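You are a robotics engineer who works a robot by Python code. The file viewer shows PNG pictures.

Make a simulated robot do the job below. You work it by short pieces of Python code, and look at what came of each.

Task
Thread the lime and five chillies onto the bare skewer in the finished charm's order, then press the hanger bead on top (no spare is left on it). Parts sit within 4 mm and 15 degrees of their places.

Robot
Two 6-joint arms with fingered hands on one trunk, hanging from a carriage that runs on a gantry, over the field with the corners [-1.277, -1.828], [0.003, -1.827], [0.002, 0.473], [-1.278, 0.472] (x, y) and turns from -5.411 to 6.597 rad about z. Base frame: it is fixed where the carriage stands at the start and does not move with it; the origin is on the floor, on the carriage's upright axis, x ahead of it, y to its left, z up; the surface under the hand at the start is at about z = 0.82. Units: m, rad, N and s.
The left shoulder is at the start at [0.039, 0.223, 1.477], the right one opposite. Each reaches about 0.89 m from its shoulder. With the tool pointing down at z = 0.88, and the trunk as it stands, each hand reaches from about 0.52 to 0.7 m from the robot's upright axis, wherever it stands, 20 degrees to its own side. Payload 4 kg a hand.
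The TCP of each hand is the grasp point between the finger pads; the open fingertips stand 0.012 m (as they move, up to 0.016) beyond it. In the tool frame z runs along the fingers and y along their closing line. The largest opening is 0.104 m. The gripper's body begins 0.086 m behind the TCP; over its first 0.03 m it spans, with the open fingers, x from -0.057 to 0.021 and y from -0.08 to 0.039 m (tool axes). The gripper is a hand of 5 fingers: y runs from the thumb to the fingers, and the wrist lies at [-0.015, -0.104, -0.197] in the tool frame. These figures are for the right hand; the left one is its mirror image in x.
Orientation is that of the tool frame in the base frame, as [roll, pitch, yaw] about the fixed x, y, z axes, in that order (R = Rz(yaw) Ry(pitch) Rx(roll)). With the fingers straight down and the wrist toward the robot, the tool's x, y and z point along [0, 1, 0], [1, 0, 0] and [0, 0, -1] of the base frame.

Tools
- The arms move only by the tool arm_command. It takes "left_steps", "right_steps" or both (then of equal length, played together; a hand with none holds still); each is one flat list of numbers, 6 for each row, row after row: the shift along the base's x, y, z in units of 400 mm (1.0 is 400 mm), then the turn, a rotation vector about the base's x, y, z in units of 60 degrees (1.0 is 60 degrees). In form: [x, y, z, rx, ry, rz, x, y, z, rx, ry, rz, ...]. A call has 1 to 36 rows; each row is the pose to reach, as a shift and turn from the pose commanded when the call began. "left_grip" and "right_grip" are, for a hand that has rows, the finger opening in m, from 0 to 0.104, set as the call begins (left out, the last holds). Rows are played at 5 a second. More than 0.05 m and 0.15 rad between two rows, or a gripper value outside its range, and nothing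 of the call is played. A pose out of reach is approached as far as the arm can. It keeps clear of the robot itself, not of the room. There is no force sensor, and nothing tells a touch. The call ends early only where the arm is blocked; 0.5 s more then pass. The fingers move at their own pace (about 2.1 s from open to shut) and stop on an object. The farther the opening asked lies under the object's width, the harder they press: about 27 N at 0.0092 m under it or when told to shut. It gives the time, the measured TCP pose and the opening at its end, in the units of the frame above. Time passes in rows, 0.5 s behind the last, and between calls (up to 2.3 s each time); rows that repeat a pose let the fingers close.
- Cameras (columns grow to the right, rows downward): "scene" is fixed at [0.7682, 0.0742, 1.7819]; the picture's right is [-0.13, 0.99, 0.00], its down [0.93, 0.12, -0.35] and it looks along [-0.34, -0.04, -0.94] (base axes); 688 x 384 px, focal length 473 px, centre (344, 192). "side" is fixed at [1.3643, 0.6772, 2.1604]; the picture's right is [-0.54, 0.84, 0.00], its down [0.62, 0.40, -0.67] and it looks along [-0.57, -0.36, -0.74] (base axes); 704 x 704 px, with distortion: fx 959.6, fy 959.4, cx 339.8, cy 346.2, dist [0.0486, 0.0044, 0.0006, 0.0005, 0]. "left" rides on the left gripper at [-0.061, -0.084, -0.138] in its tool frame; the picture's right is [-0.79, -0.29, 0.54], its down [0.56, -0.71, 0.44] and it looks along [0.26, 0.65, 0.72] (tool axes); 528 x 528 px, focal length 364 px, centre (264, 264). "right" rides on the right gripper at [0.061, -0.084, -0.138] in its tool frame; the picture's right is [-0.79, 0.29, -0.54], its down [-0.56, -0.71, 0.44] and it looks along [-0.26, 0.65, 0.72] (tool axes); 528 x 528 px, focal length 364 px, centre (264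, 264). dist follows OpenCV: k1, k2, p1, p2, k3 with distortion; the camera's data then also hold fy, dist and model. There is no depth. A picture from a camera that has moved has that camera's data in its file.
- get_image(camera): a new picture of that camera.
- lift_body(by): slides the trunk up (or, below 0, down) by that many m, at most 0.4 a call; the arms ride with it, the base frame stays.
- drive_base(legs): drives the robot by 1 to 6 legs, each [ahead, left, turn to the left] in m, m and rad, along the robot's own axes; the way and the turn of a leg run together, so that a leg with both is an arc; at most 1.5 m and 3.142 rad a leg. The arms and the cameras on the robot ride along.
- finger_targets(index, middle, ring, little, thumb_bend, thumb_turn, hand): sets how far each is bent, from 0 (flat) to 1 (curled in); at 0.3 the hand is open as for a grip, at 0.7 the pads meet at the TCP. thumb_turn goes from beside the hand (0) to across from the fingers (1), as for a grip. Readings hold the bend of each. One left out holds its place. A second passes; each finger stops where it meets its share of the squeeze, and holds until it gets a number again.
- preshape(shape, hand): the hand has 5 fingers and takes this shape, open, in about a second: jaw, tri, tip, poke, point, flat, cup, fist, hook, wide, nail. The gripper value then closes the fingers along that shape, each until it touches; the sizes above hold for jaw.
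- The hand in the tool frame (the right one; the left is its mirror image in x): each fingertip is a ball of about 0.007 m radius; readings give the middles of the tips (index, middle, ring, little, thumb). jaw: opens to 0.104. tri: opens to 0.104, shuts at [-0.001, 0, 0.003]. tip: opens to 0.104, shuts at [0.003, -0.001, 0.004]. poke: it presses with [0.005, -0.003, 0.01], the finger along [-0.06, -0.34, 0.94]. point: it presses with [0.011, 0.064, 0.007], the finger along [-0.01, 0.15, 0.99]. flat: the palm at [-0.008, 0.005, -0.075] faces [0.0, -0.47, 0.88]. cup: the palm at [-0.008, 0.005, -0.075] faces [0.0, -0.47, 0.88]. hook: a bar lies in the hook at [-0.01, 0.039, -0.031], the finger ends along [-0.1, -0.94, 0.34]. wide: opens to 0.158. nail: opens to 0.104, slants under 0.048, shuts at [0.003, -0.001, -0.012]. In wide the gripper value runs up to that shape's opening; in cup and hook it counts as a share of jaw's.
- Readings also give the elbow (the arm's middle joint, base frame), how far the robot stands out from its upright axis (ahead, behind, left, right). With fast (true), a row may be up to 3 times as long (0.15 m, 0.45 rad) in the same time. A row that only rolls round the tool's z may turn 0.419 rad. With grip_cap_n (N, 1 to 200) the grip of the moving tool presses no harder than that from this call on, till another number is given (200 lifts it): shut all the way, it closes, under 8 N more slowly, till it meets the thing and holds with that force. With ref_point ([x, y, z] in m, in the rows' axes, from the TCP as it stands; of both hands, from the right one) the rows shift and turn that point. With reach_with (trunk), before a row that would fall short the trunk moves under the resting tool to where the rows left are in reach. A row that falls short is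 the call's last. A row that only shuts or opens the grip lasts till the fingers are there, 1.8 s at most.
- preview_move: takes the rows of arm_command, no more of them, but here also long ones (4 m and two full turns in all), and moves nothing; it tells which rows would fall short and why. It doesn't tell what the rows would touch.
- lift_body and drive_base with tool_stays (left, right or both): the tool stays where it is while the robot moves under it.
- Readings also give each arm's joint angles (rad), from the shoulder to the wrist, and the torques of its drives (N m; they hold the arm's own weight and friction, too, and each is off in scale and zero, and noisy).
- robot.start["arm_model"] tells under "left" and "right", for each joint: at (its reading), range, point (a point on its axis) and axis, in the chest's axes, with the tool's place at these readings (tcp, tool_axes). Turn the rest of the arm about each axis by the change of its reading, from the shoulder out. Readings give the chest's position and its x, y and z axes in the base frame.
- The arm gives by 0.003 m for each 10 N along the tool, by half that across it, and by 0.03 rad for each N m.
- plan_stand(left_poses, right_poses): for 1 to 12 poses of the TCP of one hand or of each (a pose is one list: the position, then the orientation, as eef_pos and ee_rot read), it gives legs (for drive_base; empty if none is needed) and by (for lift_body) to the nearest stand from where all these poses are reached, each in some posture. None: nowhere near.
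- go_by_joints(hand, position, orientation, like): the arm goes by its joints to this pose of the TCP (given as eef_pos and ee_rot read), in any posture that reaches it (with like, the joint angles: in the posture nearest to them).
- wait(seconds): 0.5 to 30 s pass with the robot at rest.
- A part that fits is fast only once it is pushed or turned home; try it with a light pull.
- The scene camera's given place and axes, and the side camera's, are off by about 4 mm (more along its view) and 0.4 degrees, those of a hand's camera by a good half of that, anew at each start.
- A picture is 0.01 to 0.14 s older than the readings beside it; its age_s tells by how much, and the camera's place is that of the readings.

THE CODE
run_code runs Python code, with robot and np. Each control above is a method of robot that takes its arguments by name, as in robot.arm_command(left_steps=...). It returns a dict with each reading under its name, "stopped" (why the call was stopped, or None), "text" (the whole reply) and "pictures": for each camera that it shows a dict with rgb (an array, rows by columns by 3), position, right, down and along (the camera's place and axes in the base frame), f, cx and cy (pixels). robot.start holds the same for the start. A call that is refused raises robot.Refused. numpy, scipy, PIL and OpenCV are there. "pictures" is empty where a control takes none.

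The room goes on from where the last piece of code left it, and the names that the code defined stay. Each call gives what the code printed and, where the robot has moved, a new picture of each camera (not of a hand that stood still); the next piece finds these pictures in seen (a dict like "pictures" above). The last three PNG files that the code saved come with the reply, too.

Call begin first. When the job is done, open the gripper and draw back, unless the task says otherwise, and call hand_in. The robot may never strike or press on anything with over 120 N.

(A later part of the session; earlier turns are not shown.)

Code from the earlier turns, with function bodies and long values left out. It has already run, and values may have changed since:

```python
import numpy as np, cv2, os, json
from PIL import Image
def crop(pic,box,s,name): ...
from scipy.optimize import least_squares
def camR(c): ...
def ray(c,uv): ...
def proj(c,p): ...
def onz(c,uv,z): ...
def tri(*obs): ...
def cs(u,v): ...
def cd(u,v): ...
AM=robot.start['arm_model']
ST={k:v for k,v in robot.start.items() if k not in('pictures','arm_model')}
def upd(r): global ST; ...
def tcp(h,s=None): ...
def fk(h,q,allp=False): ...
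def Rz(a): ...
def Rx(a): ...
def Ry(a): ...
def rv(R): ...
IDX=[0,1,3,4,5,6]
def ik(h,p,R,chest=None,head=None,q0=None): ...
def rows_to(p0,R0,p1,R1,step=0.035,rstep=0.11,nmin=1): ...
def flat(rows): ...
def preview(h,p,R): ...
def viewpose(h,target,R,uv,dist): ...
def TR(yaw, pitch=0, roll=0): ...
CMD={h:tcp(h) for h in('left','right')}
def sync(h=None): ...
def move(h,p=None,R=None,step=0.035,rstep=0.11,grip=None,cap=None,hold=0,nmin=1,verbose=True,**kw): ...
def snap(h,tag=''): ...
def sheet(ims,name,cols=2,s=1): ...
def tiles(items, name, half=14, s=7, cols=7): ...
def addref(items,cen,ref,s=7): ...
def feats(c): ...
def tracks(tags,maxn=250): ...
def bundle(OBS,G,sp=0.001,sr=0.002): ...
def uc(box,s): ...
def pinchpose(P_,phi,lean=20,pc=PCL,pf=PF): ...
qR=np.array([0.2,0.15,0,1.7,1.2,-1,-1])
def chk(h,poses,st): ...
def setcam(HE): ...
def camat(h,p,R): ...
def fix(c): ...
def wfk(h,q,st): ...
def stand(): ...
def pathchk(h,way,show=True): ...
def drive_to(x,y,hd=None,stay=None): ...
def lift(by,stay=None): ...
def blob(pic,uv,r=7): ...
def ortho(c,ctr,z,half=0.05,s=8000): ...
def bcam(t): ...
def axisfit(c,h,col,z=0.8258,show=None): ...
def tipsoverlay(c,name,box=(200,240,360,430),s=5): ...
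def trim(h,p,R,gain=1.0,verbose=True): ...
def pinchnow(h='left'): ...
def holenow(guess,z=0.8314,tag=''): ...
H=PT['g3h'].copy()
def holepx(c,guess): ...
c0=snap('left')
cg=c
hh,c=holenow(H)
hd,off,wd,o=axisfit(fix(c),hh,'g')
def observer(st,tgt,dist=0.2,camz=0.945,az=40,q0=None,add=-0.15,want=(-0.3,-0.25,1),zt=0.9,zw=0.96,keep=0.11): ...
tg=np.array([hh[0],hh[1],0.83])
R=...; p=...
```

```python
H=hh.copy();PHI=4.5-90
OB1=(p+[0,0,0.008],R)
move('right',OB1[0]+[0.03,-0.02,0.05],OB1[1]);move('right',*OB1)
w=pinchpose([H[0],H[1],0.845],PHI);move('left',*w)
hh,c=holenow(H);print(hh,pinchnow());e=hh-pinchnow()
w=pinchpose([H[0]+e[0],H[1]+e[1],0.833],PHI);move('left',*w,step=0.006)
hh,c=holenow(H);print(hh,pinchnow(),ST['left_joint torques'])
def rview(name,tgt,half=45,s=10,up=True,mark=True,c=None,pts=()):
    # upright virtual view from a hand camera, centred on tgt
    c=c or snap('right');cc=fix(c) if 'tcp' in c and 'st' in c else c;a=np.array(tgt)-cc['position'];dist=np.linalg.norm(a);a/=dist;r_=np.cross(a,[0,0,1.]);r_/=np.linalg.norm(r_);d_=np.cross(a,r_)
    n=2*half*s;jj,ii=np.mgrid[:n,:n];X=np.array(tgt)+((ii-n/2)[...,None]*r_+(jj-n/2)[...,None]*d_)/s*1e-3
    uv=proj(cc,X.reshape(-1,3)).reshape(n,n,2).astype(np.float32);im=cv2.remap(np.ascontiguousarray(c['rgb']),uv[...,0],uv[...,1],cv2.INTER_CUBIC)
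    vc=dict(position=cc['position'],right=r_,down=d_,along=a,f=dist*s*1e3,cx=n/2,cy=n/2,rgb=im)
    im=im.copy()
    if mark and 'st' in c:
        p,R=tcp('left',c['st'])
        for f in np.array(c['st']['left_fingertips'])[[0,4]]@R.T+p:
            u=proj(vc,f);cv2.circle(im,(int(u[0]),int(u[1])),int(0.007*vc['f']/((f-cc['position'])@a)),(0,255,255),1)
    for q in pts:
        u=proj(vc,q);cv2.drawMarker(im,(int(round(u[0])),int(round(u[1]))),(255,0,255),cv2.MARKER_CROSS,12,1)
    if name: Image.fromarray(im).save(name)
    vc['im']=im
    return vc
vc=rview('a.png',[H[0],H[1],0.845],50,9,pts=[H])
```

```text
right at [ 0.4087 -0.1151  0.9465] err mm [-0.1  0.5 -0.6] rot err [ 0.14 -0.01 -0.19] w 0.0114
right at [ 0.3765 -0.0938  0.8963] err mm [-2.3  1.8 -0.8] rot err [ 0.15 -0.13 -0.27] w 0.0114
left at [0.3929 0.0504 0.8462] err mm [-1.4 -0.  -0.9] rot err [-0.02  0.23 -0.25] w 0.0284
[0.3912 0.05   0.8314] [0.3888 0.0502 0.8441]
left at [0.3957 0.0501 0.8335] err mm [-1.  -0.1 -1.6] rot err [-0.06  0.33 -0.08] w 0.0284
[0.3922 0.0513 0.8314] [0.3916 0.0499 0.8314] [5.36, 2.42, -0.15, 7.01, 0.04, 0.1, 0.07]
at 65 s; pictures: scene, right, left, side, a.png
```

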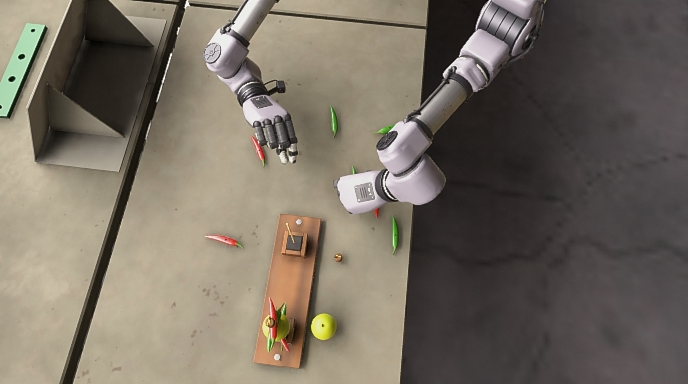

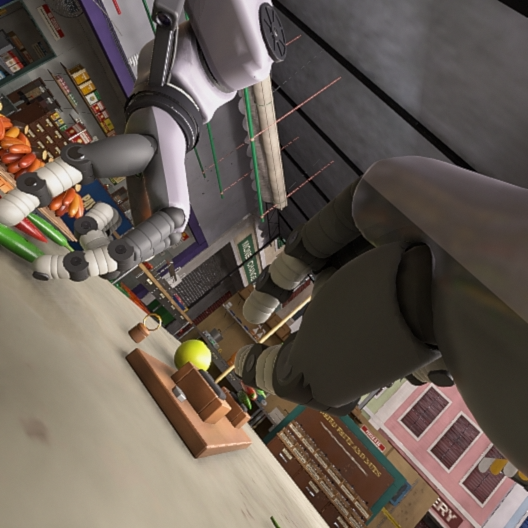

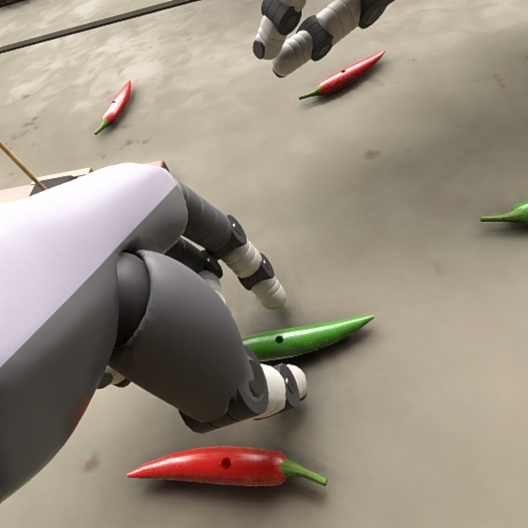

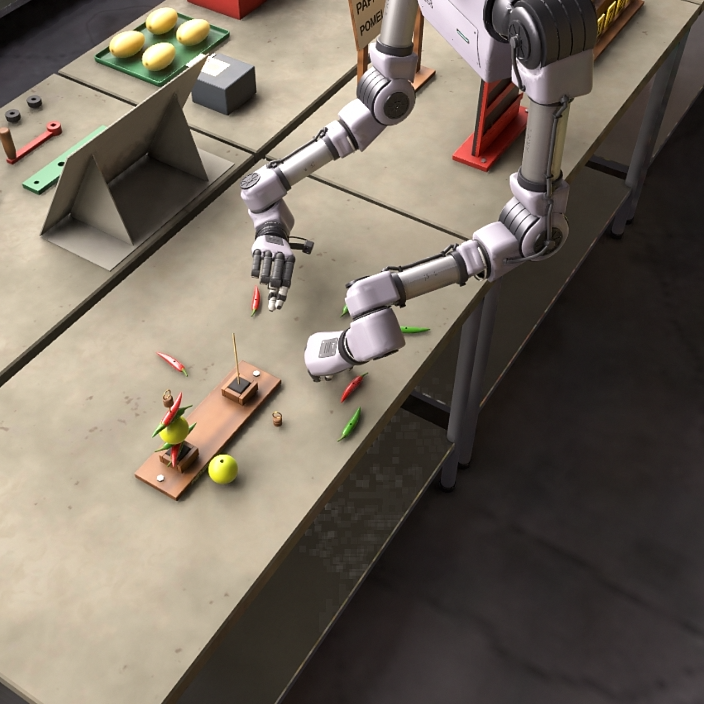

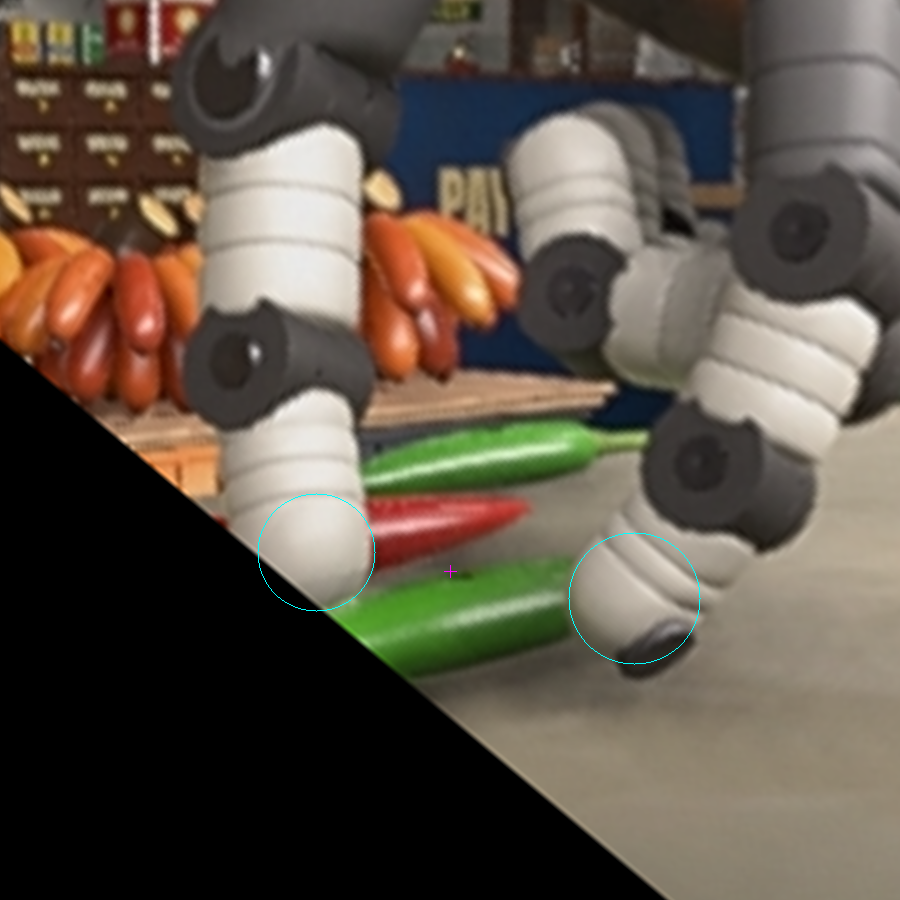

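```python
move('left',*pinchpose([0.40,0.03,0.875],-60,0))
print(CMD['left'])
Rn=TR(-50,0,0);move('left',[0.40,0.02,0.875],Rn)
ims=[]
move('left',grip=0.012,hold=3,verbose=False);ims.append(rview(None,[0.40,0.02,0.885],40,5)['im'])
r=upd(robot.preshape(shape='nail',hand='left'))
FN={}
for w in[0.045,0.03,0.022,0.014,0.006]:
    move('left',grip=w,hold=4,verbose=False);FN[w]=np.array(ST['left_fingertips']);print(w,ST['left_width'],FN[w][0],FN[w][4],FN[w][1],ST['left_bend'])
    ims.append(rview(None,[0.40,0.02,0.885],40,5)['im'])
sheet(ims,'a.png',3,1.25)
```

```text
left at [0.4013 0.0325 0.8715] err mm [-1.5  1.  -6.9] rot err [-1.08  3.07 -3.93] w 0.0284
(array([0.4028, 0.0315, 0.8784]), array([[ 0.7124,  0.7016,  0.0155],
       [ 0.7017, -0.7119, -0.0268],
       [-0.0078,  0.03  , -0.9995]]))
left at [0.4023 0.0322 0.8711] err mm [ 2.3 12.2 -3.9] rot err [-2.06  2.39  0.28] w 0.0284
t: 67.1
left_eef_pos: [0.4023, 0.0322, 0.8711]
left_ee_rot: [3.141, 0.055, 0.703]
left_width: 0.0284
left_shape: tip
left_bend: [0.59, 0.93, 0.95, 0.96, 0.59, 1.0]
left_fingertips: [[-0.0077, 0.0219, 0.0042], [0.0106, -0.0041, -0.0469], [0.0263, -0.0066, -0.0559], [0.0422, -0.0091, -0.0617], [0.0021, -0.0225, 0.0034]]
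left_joint angles: [-0.288, -0.199, 0.0, 1.848, 0.096, -0.965, -0.398]
left_join
Traceback (most recent call last):
  File "code36", line 4, in <module>
    Rn=TR(-50,0,0);move('left',[0.40,0.02,0.875],Rn)
                   ~~~~^^^^^^^^^^^^^^^^^^^^^^^^^^^^^
  File "code8", line 17, in move
    print(r['text'][:400]);sync(h);raise RuntimeError('move fell short')
                                   ^^^^^^^^^^^^^^^^^^^^^^^^^^^^^^^^^^^^^
RuntimeError: move fell short
at 67 s; pictures: scene, left, side
```

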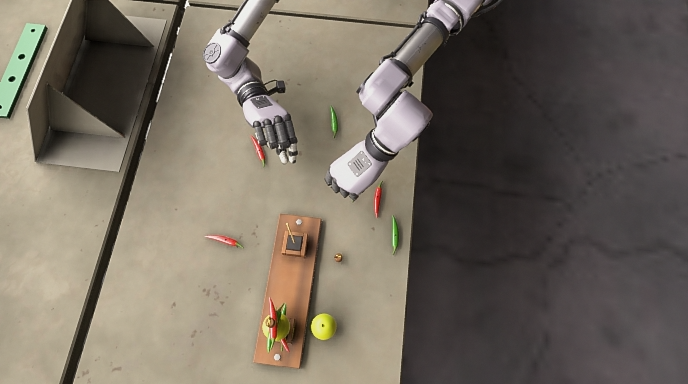

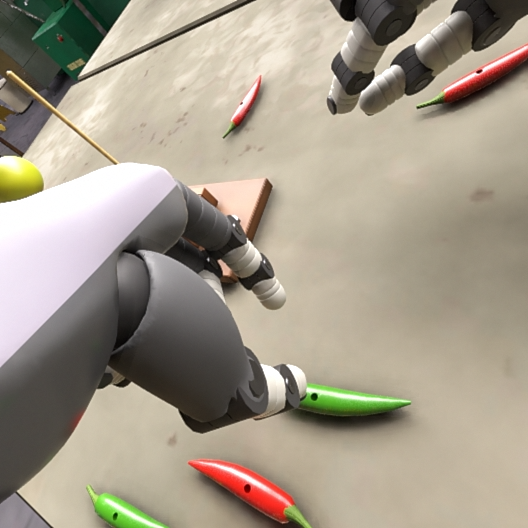

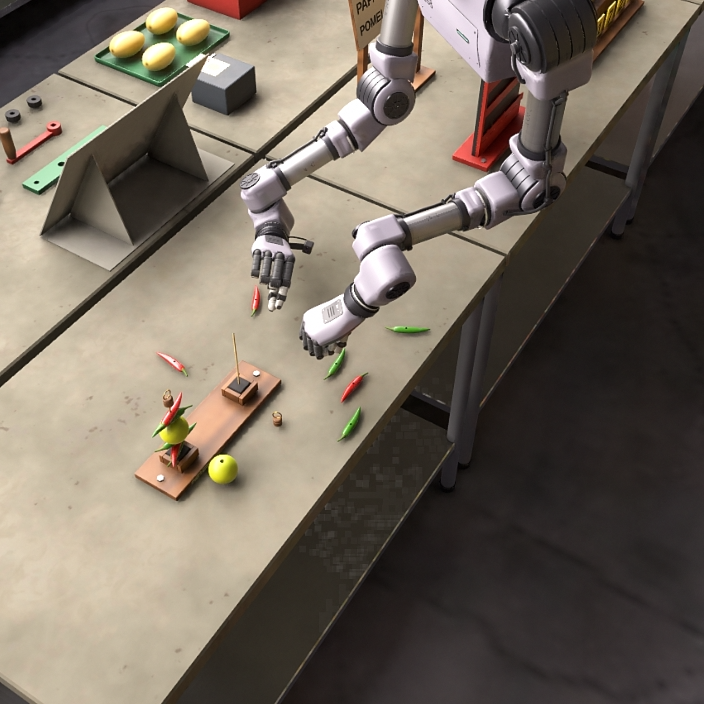

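```python
print([l for l in ST['text'].split('\n') if 'reach' in l])
def safe(h,p,R=None,**kw):
    R=CMD[h][1] if R is None else R
    p0,R0=CMD[h];rows=rows_to(p0,R0,np.array(p,float),R,kw.get('step',0.035),kw.get('rstep',0.11))
    t=robot.preview_move(**{h+'_steps':flat(rows)})['text']
    if not t.startswith('every'): print(t);raise RuntimeError('not in reach')
    return move(h,p,R,**kw)
Rn=TR(-75,0,0);safe('left',[0.41,0.035,0.875],Rn)
ims=[];T_=[0.41,0.035,0.885]
move('left',grip=0.012,hold=3,verbose=False);ims.append(rview(None,T_,40,5)['im'])
r=upd(robot.preshape(shape='nail',hand='left'))
FN={}
for w in[0.045,0.03,0.022,0.014,0.006]:
    move('left',grip=w,hold=4,verbose=False);FN[w]=np.array(ST['left_fingertips']);print(w,ST['left_width'],FN[w][0],FN[w][4],FN[w][1],ST['left_bend'])
    ims.append(rview(None,T_,40,5)['im'])
sheet(ims,'a.png',3,1.25)
```

```text
["left hand out of reach, approached as far as the arm can: row 1 (row 1: the arm would meet the robot's body; short by 0.011 m and 0.087 rad)"]
left at [0.4096 0.0355 0.8744] err mm [-0.4  0.5 -0.6] rot err [-0.5  -0.25  0.01] w 0.0284
0.045 0.0433 [-0.0088  0.0291 -0.012 ] [-0.0012 -0.0299 -0.0127] [ 0.0106 -0.0041 -0.0469] [0.62, 0.93, 0.95, 0.96, 0.4, 1.0]
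0.03 0.0292 [-0.0079  0.0213 -0.012 ] [-0.0009 -0.0233 -0.0129] [ 0.0106 -0.0041 -0.0469] [0.7, 0.93, 0.95, 0.96, 0.5, 1.0]
0.022 0.0204 [-0.0074  0.0163 -0.0128] [-0.0011 -0.0188 -0.0135] [ 0.0106 -0.0041 -0.0469] [0.72, 0.93, 0.95, 0.96, 0.5, 1.0]
0.014 0.0143 [-0.0069  0.0133 -0.0117] [-0.001  -0.0146 -0.0129] [ 0.0106 -0.0041 -0.0469] [0.73, 0.93, 0.95, 0.96, 0.5, 1.0]
0.006 0.0065 [-0.007   0.0095 -0.0119] [-0.0007 -0.011  -0.0128] [ 0.0106 -0.0041 -0.0469] [0.74, 0.93, 0.95, 0.96, 0.52, 1.0]
at 81 s; pictures: scene, left, side, a.png
```

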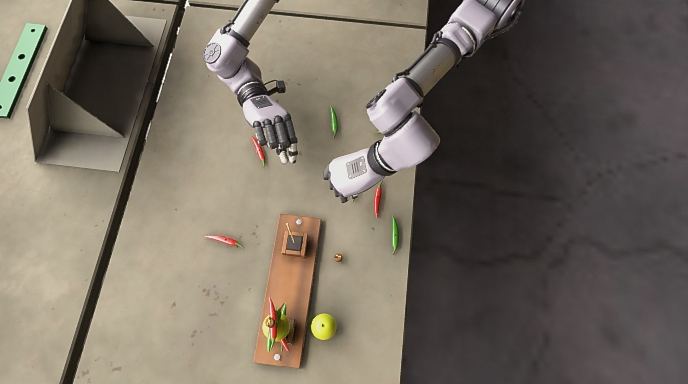

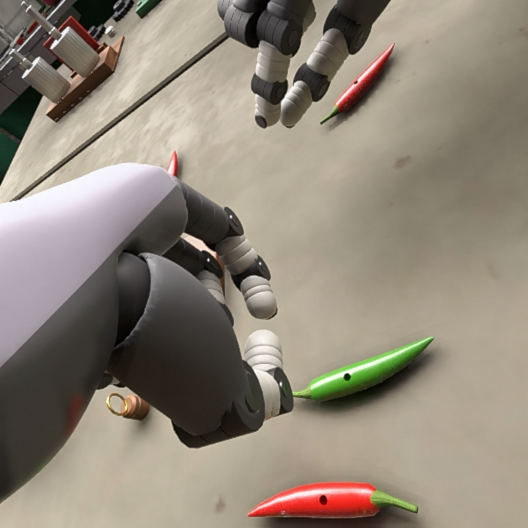

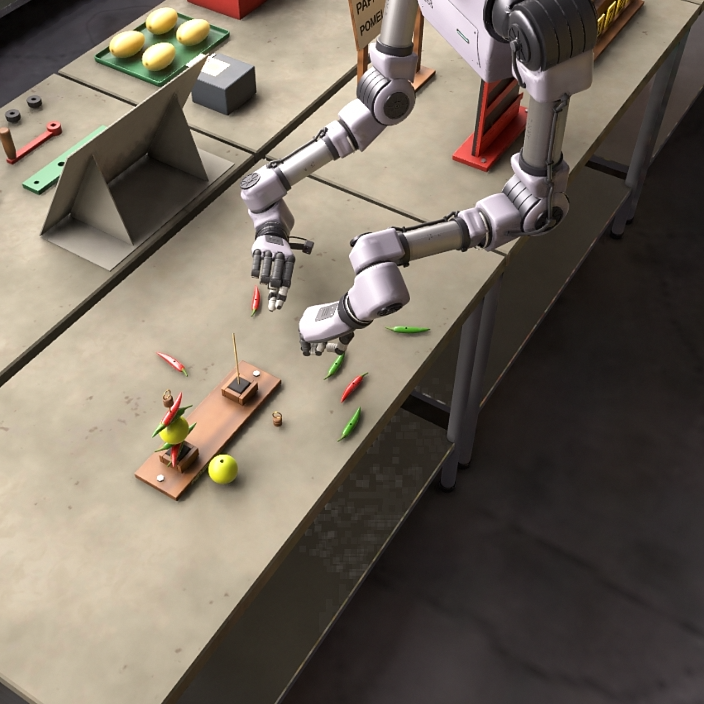

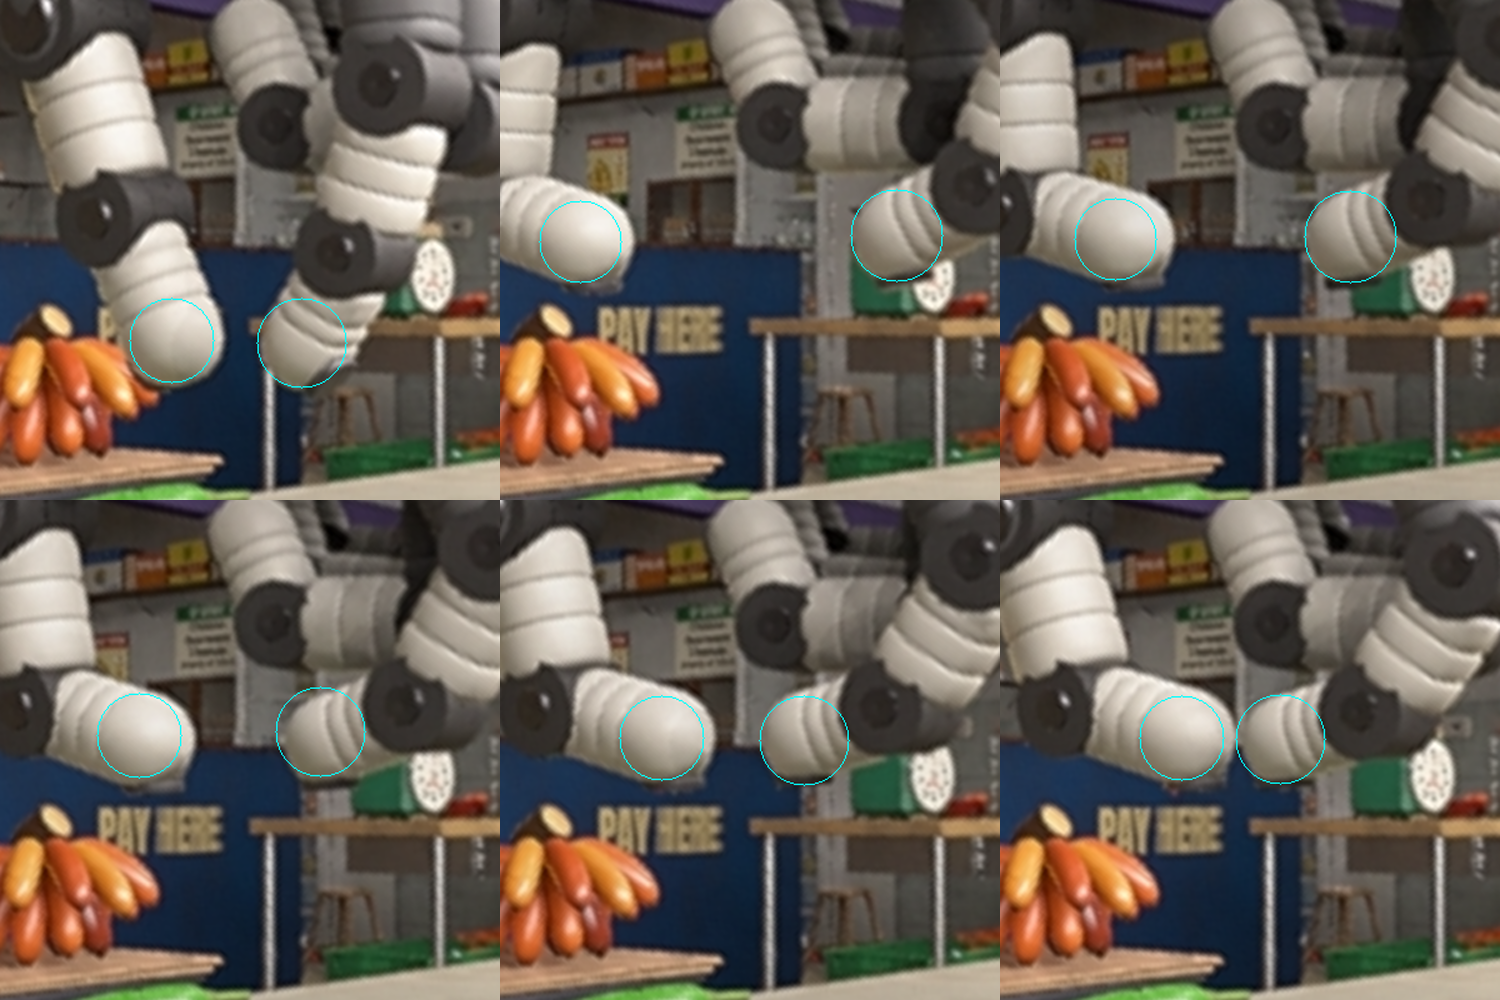

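```python
print(ST['left_joint angles'])
PN=np.array([-0.004,-0.0007,-0.0124])
def nailpose(P_,hd,off=8):
    R=TR(hd+off,0,0);return np.array(P_)-R@PN,R
def pinchnow(h='left'):
    p,R=tcp(h);return p+R@PN
H=np.array([0.3912,0.0505,0.8314]);PHI=4.5-90
safe('left',*nailpose([H[0],H[1],0.85],PHI),grip=0.027)
hh,c=holenow(H);print(hh,pinchnow(),ST['left_joint angles']);e=hh-pinchnow()
move('left',*nailpose([H[0]+e[0],H[1]+e[1],0.834],PHI),step=0.006)
hh,c=holenow(H);print(hh,pinchnow(),ST['left_joint torques'])
tipsoverlay(c,'a.png',(170,250,410,450),4);vc=rview('b.png',[H[0],H[1],0.845],45,8,pts=[H])
```

```text
[-0.22, -0.065, 0.0, 1.852, 0.396, -1.154, -0.813]
left at [0.393  0.0521 0.8364] err mm [-2.3  1.4 -1.2] rot err [-0.37 -0.08  0.28] w 0.0271
[0.391  0.0506 0.8314] [0.3889 0.052  0.8488] [-0.255, -0.033, 0.0, 1.77, 0.464, -1.065, -0.902]
left at [0.3969 0.0504 0.8209] err mm [-0.5  1.1 -0.7] rot err [-0.37 -0.08  0.33] w 0.0272
[0.3913 0.0502 0.8314] [0.3928 0.0503 0.8333] [3.51, 0.35, -0.25, 6.41, -0.15, 0.23, 0.08]
at 83 s; pictures: scene, left, side, a.png, b.png
```

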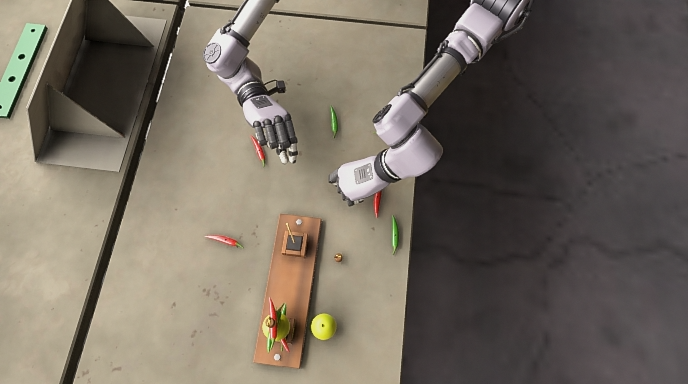

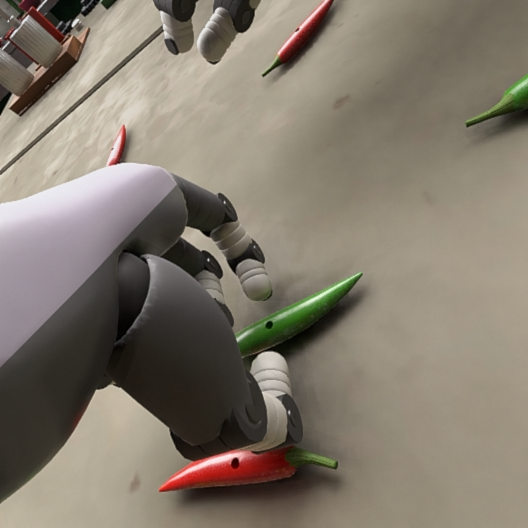

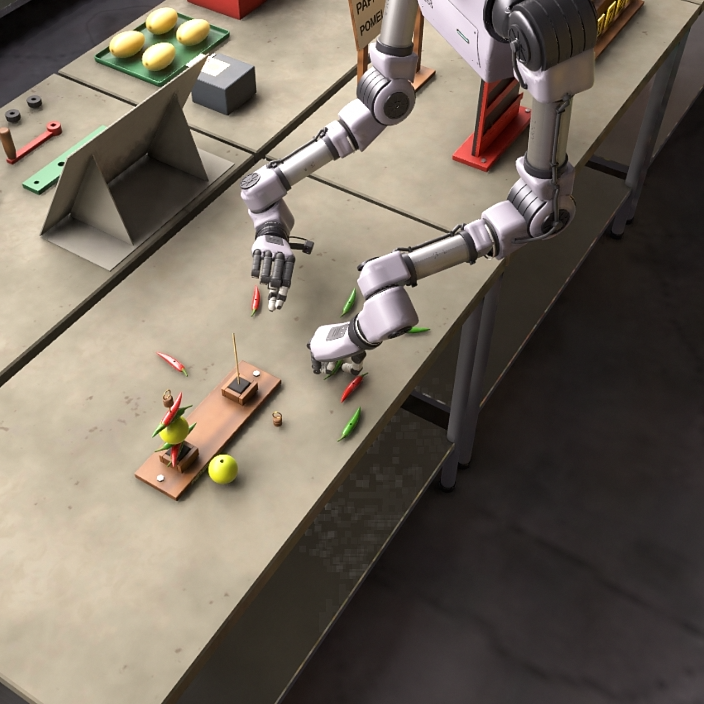

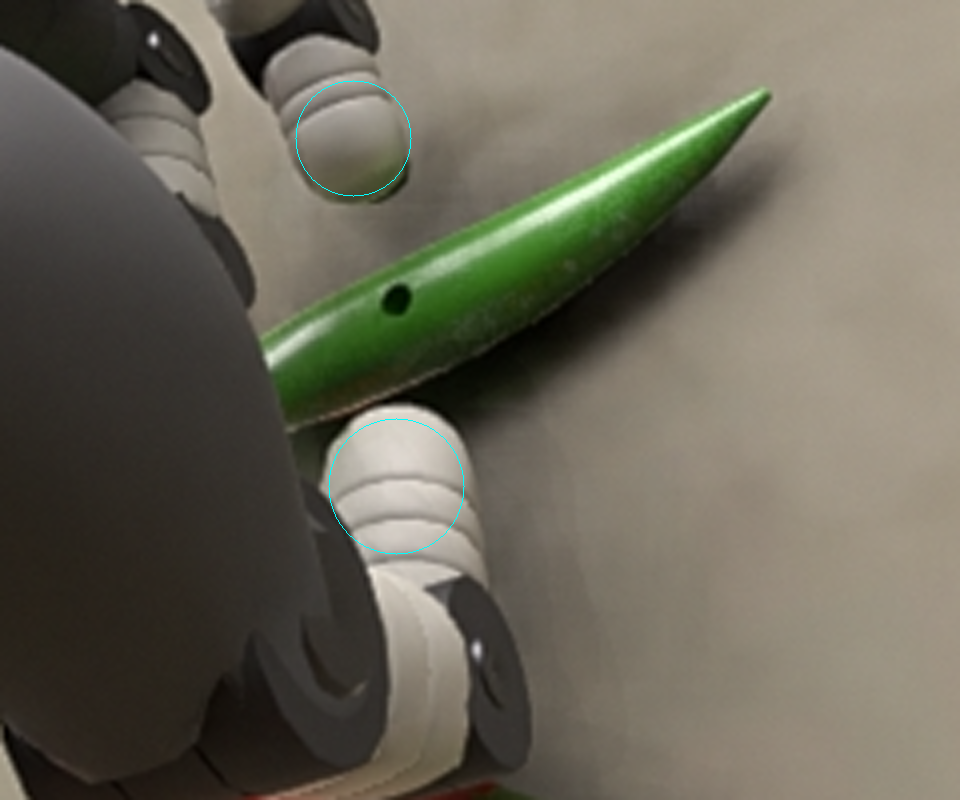

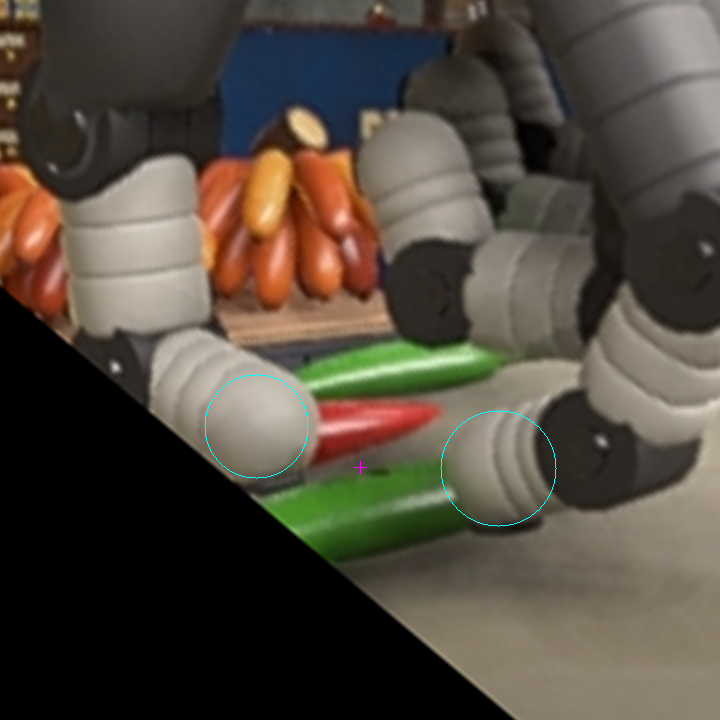

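```python
move('left',CMD['left'][0]+[-0.0012,0,-0.003],grip=0.023,hold=2);print(pinchnow(),ST['left_joint torques'])
for i in range(3):
    move('left',CMD['left'][0]+[0,0,-0.0012],verbose=False);c0=snap('left');print(pinchnow(),CMD['left'][0][2]+0.0124,ST['left_joint torques'],ST['left_width'],holepx(c0,H))
v0=rview(None,[H[0],H[1],0.835],35,10)
sheet([tipsoverlay(c0,None,(190,250,380,425),4),v0['im']],'a.png')
```

```text
left at [0.3954 0.0509 0.8192] err mm [-0.8  1.6  0.6] rot err [-0.37 -0.08  0.28] w 0.0223
[0.3913 0.0508 0.8316] [3.24, -0.08, -0.02, 7.01, -0.28, 0.18, 0.1]
[0.3924 0.0519 0.8302] 0.8298 [3.12, -0.49, -0.22, 7.01, -0.29, 0.26, 0.07] 0.0224 [261.34  322.112]
[0.3911 0.0496 0.8279] 0.8286 [2.9, 0.65, 0.09, 7.29, -0.28, 0.12, 0.19] 0.0225 [259.0985 322.1975]
[0.392  0.0498 0.8275] 0.8274 [3.3, 0.55, 0.36, 5.85, -0.26, 0.15, 0.06] 0.0235 [258.5168 321.3065]
at 85 s; pictures: scene, left, side, a.png
```

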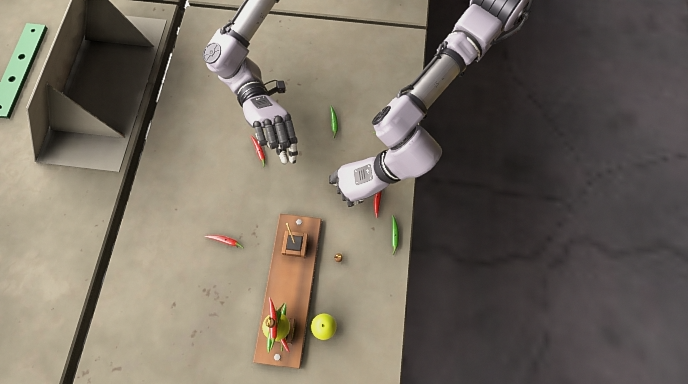

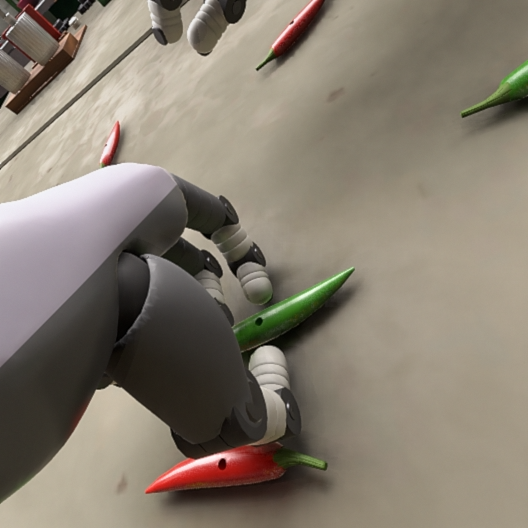

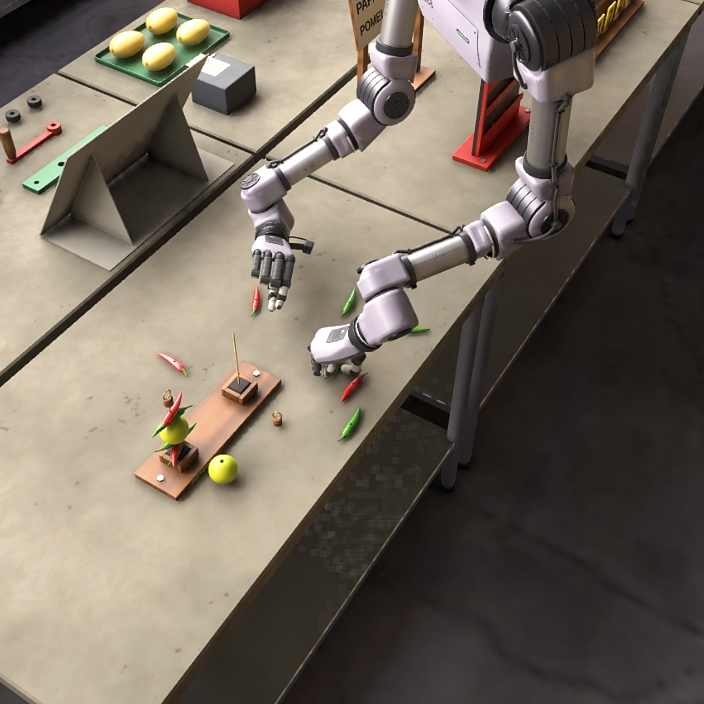

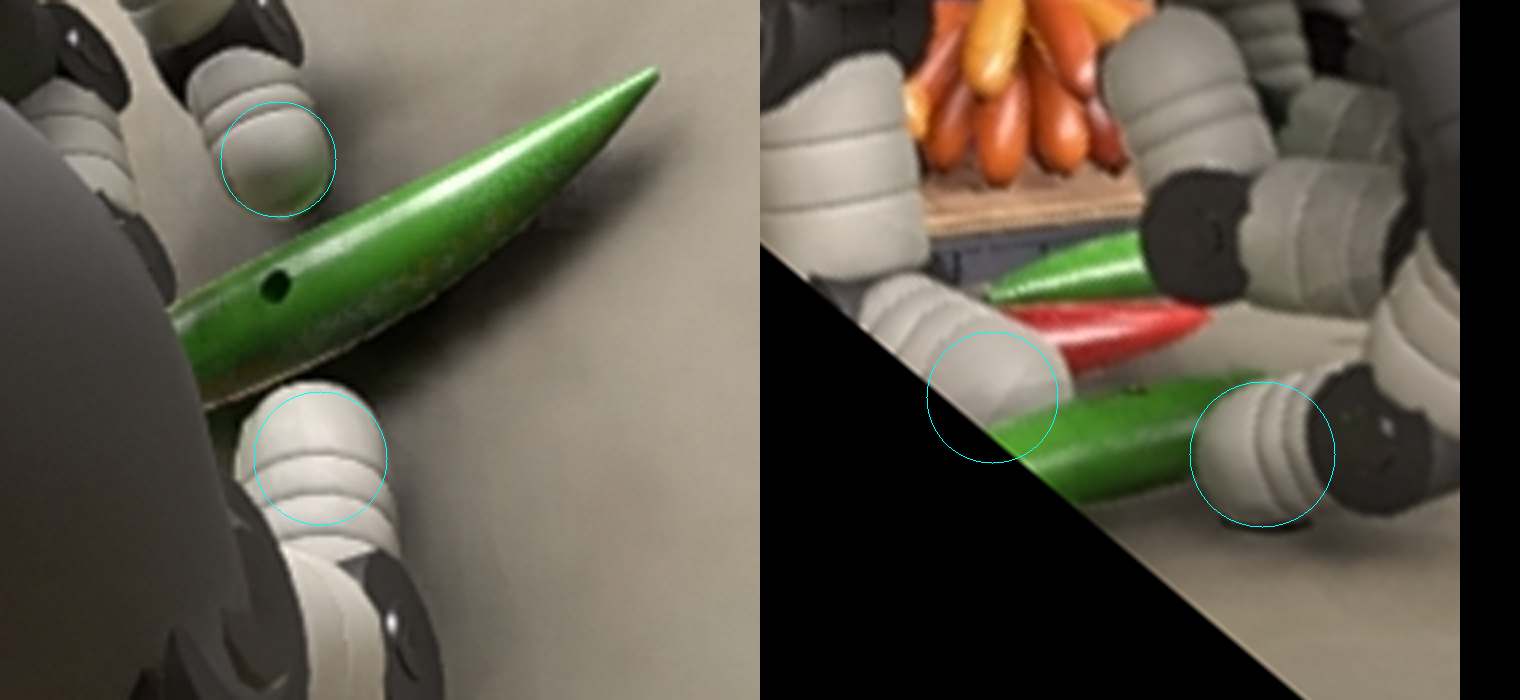

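```python
move('left',grip=0.0,cap=5,hold=6);c1=snap('left');print(pinchnow(),ST['left_joint torques'],ST['left_fingertips'])
v1=rview(None,[H[0],H[1],0.835],35,10)
move('left',CMD['left'][0]+[0,0,0.010],step=0.005,hold=2);c2=snap('left');print(pinchnow(),ST['left_fingertips'])
v2=rview(None,[H[0],H[1],0.835],35,10)
sheet([tipsoverlay(c1,None,(190,250,380,425),4),v1['im'],tipsoverlay(c2,None,(190,250,380,425),4),v2['im']],'a.png')
```

```text
left at [0.3963 0.05   0.815 ] err mm [ 0.1  0.7 -0. ] rot err [-0.37 -0.08  0.33] w 0.0099
[0.3922 0.0499 0.8274] [2.74, -0.11, -0.31, 5.84, -0.39, 0.12, 0.1] [[-0.0066, 0.0094, -0.012], [0.0101, -0.0026, -0.0567], [0.0261, -0.0062, -0.0627], [0.0415, -0.0103, -0.0679], [0.0003, -0.0136, -0.0133]]
left at [0.3959 0.0511 0.8243] err mm [-0.3  1.8 -0.7] rot err [-0.37 -0.08  0.28] w 0.0071
[0.3918 0.051  0.8367] [[-0.0066, 0.0094, -0.012], [0.0094, -0.0032, -0.0569], [0.0263, -0.0047, -0.064], [0.0428, -0.0082, -0.0695], [-0.0006, -0.0124, -0.0128]]
at 88 s; pictures: scene, left, side, a.png
```

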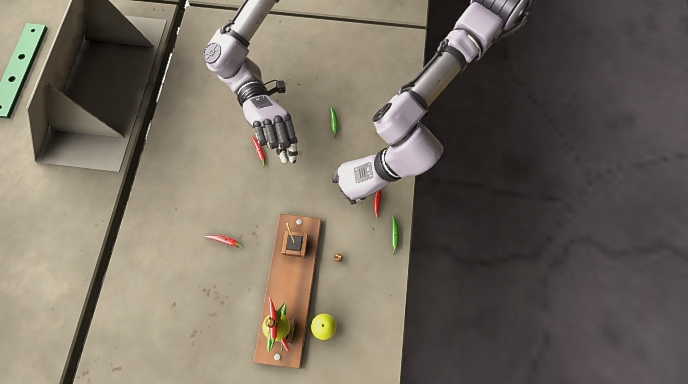

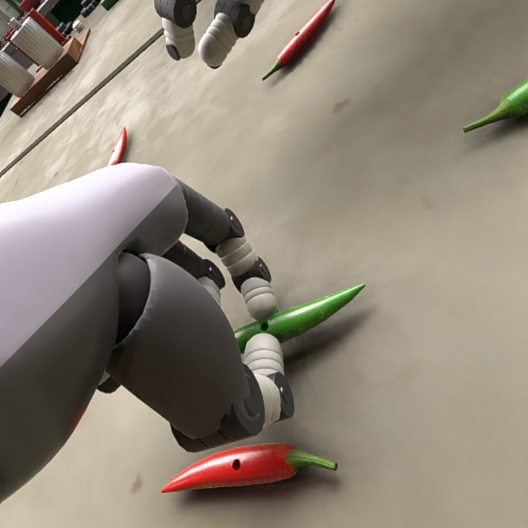

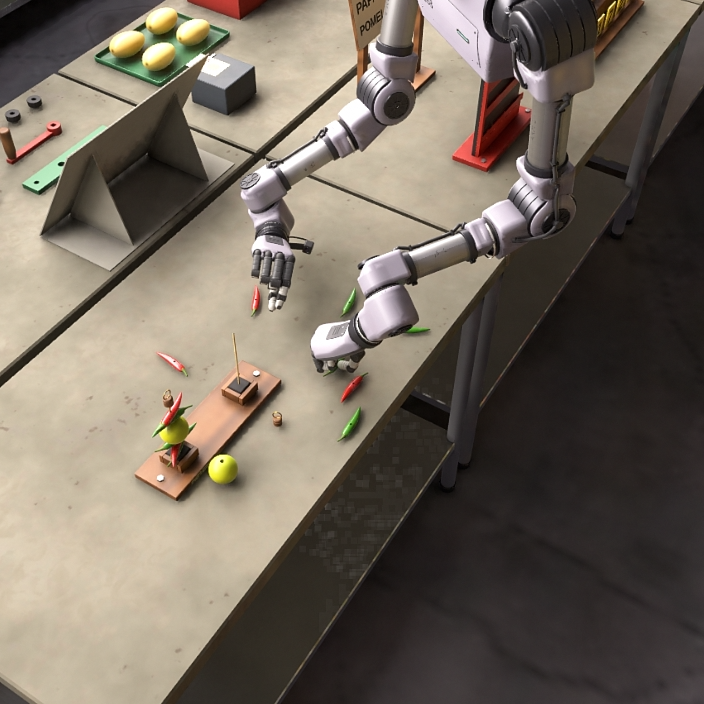

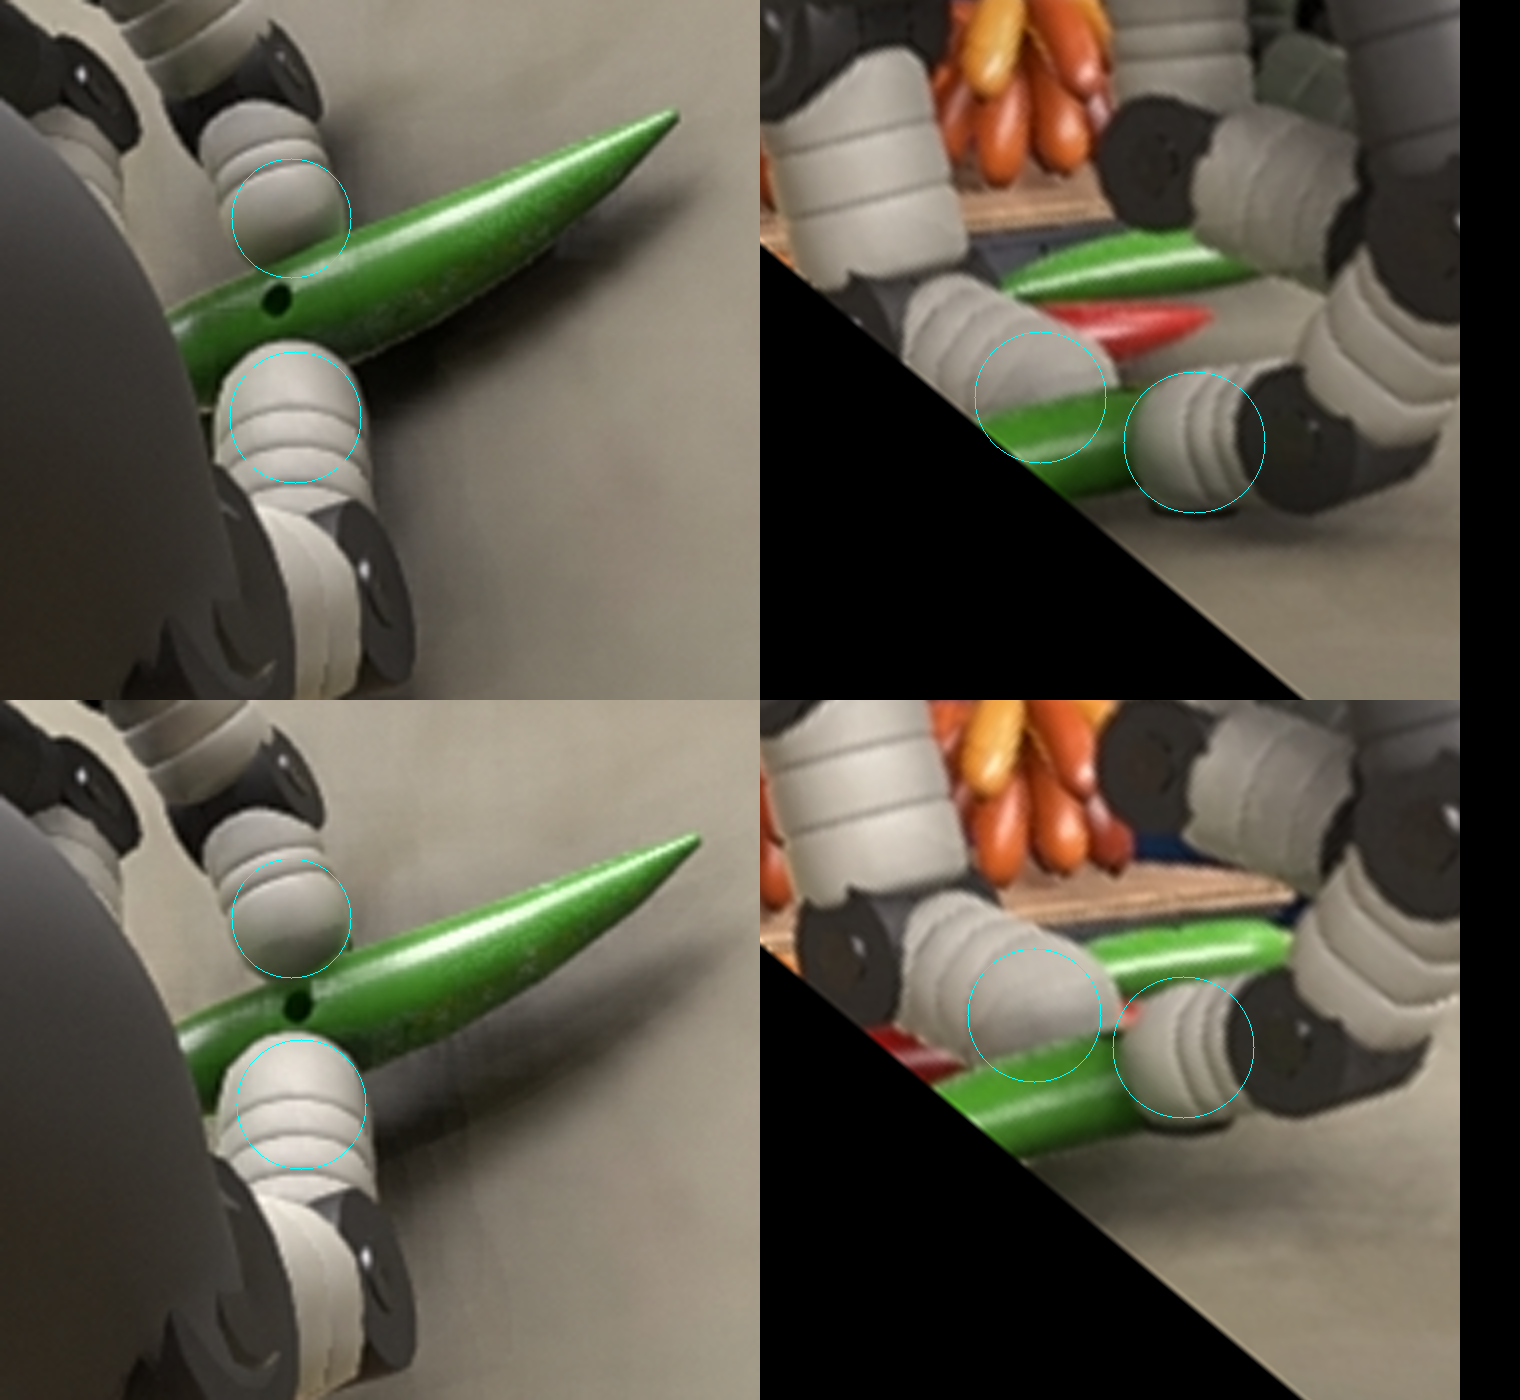

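```python
upd(robot.wait(seconds=4));c3=snap('left');print(ST['left_width'],ST['left_fingertips'])
move('left',CMD['left'][0]+[0,0,0.010],step=0.005,hold=2);c4=snap('left')
v4=rview(None,[H[0],H[1],0.845],35,10)
sheet([tipsoverlay(c3,None,(190,250,380,425),4),tipsoverlay(c4,None,(190,250,380,425),4),v4['im']],'a.png',3,0.7)
print([blob(x,(264,327),3) for x in(c2,c3,c4)])
```

```text
0.0071 [[-0.0072, 0.0078, -0.0119], [0.0094, -0.0032, -0.0569], [0.0263, -0.0047, -0.064], [0.0428, -0.0082, -0.0695], [-0.0006, -0.0124, -0.0128]]
left at [0.3957 0.0506 0.8341] err mm [-0.5  1.3 -0.9] rot err [-0.37 -0.08  0.33] w 0.0071
[(array([264.03  , 326.0372]), np.float64(7.379395362310418)), (array([264.1512, 326.8167]), np.float64(7.584713605124324)), (array([264.0719, 326.8126]), np.float64(7.71371777787726))]
at 93 s; pictures: scene, left, side, a.png
```

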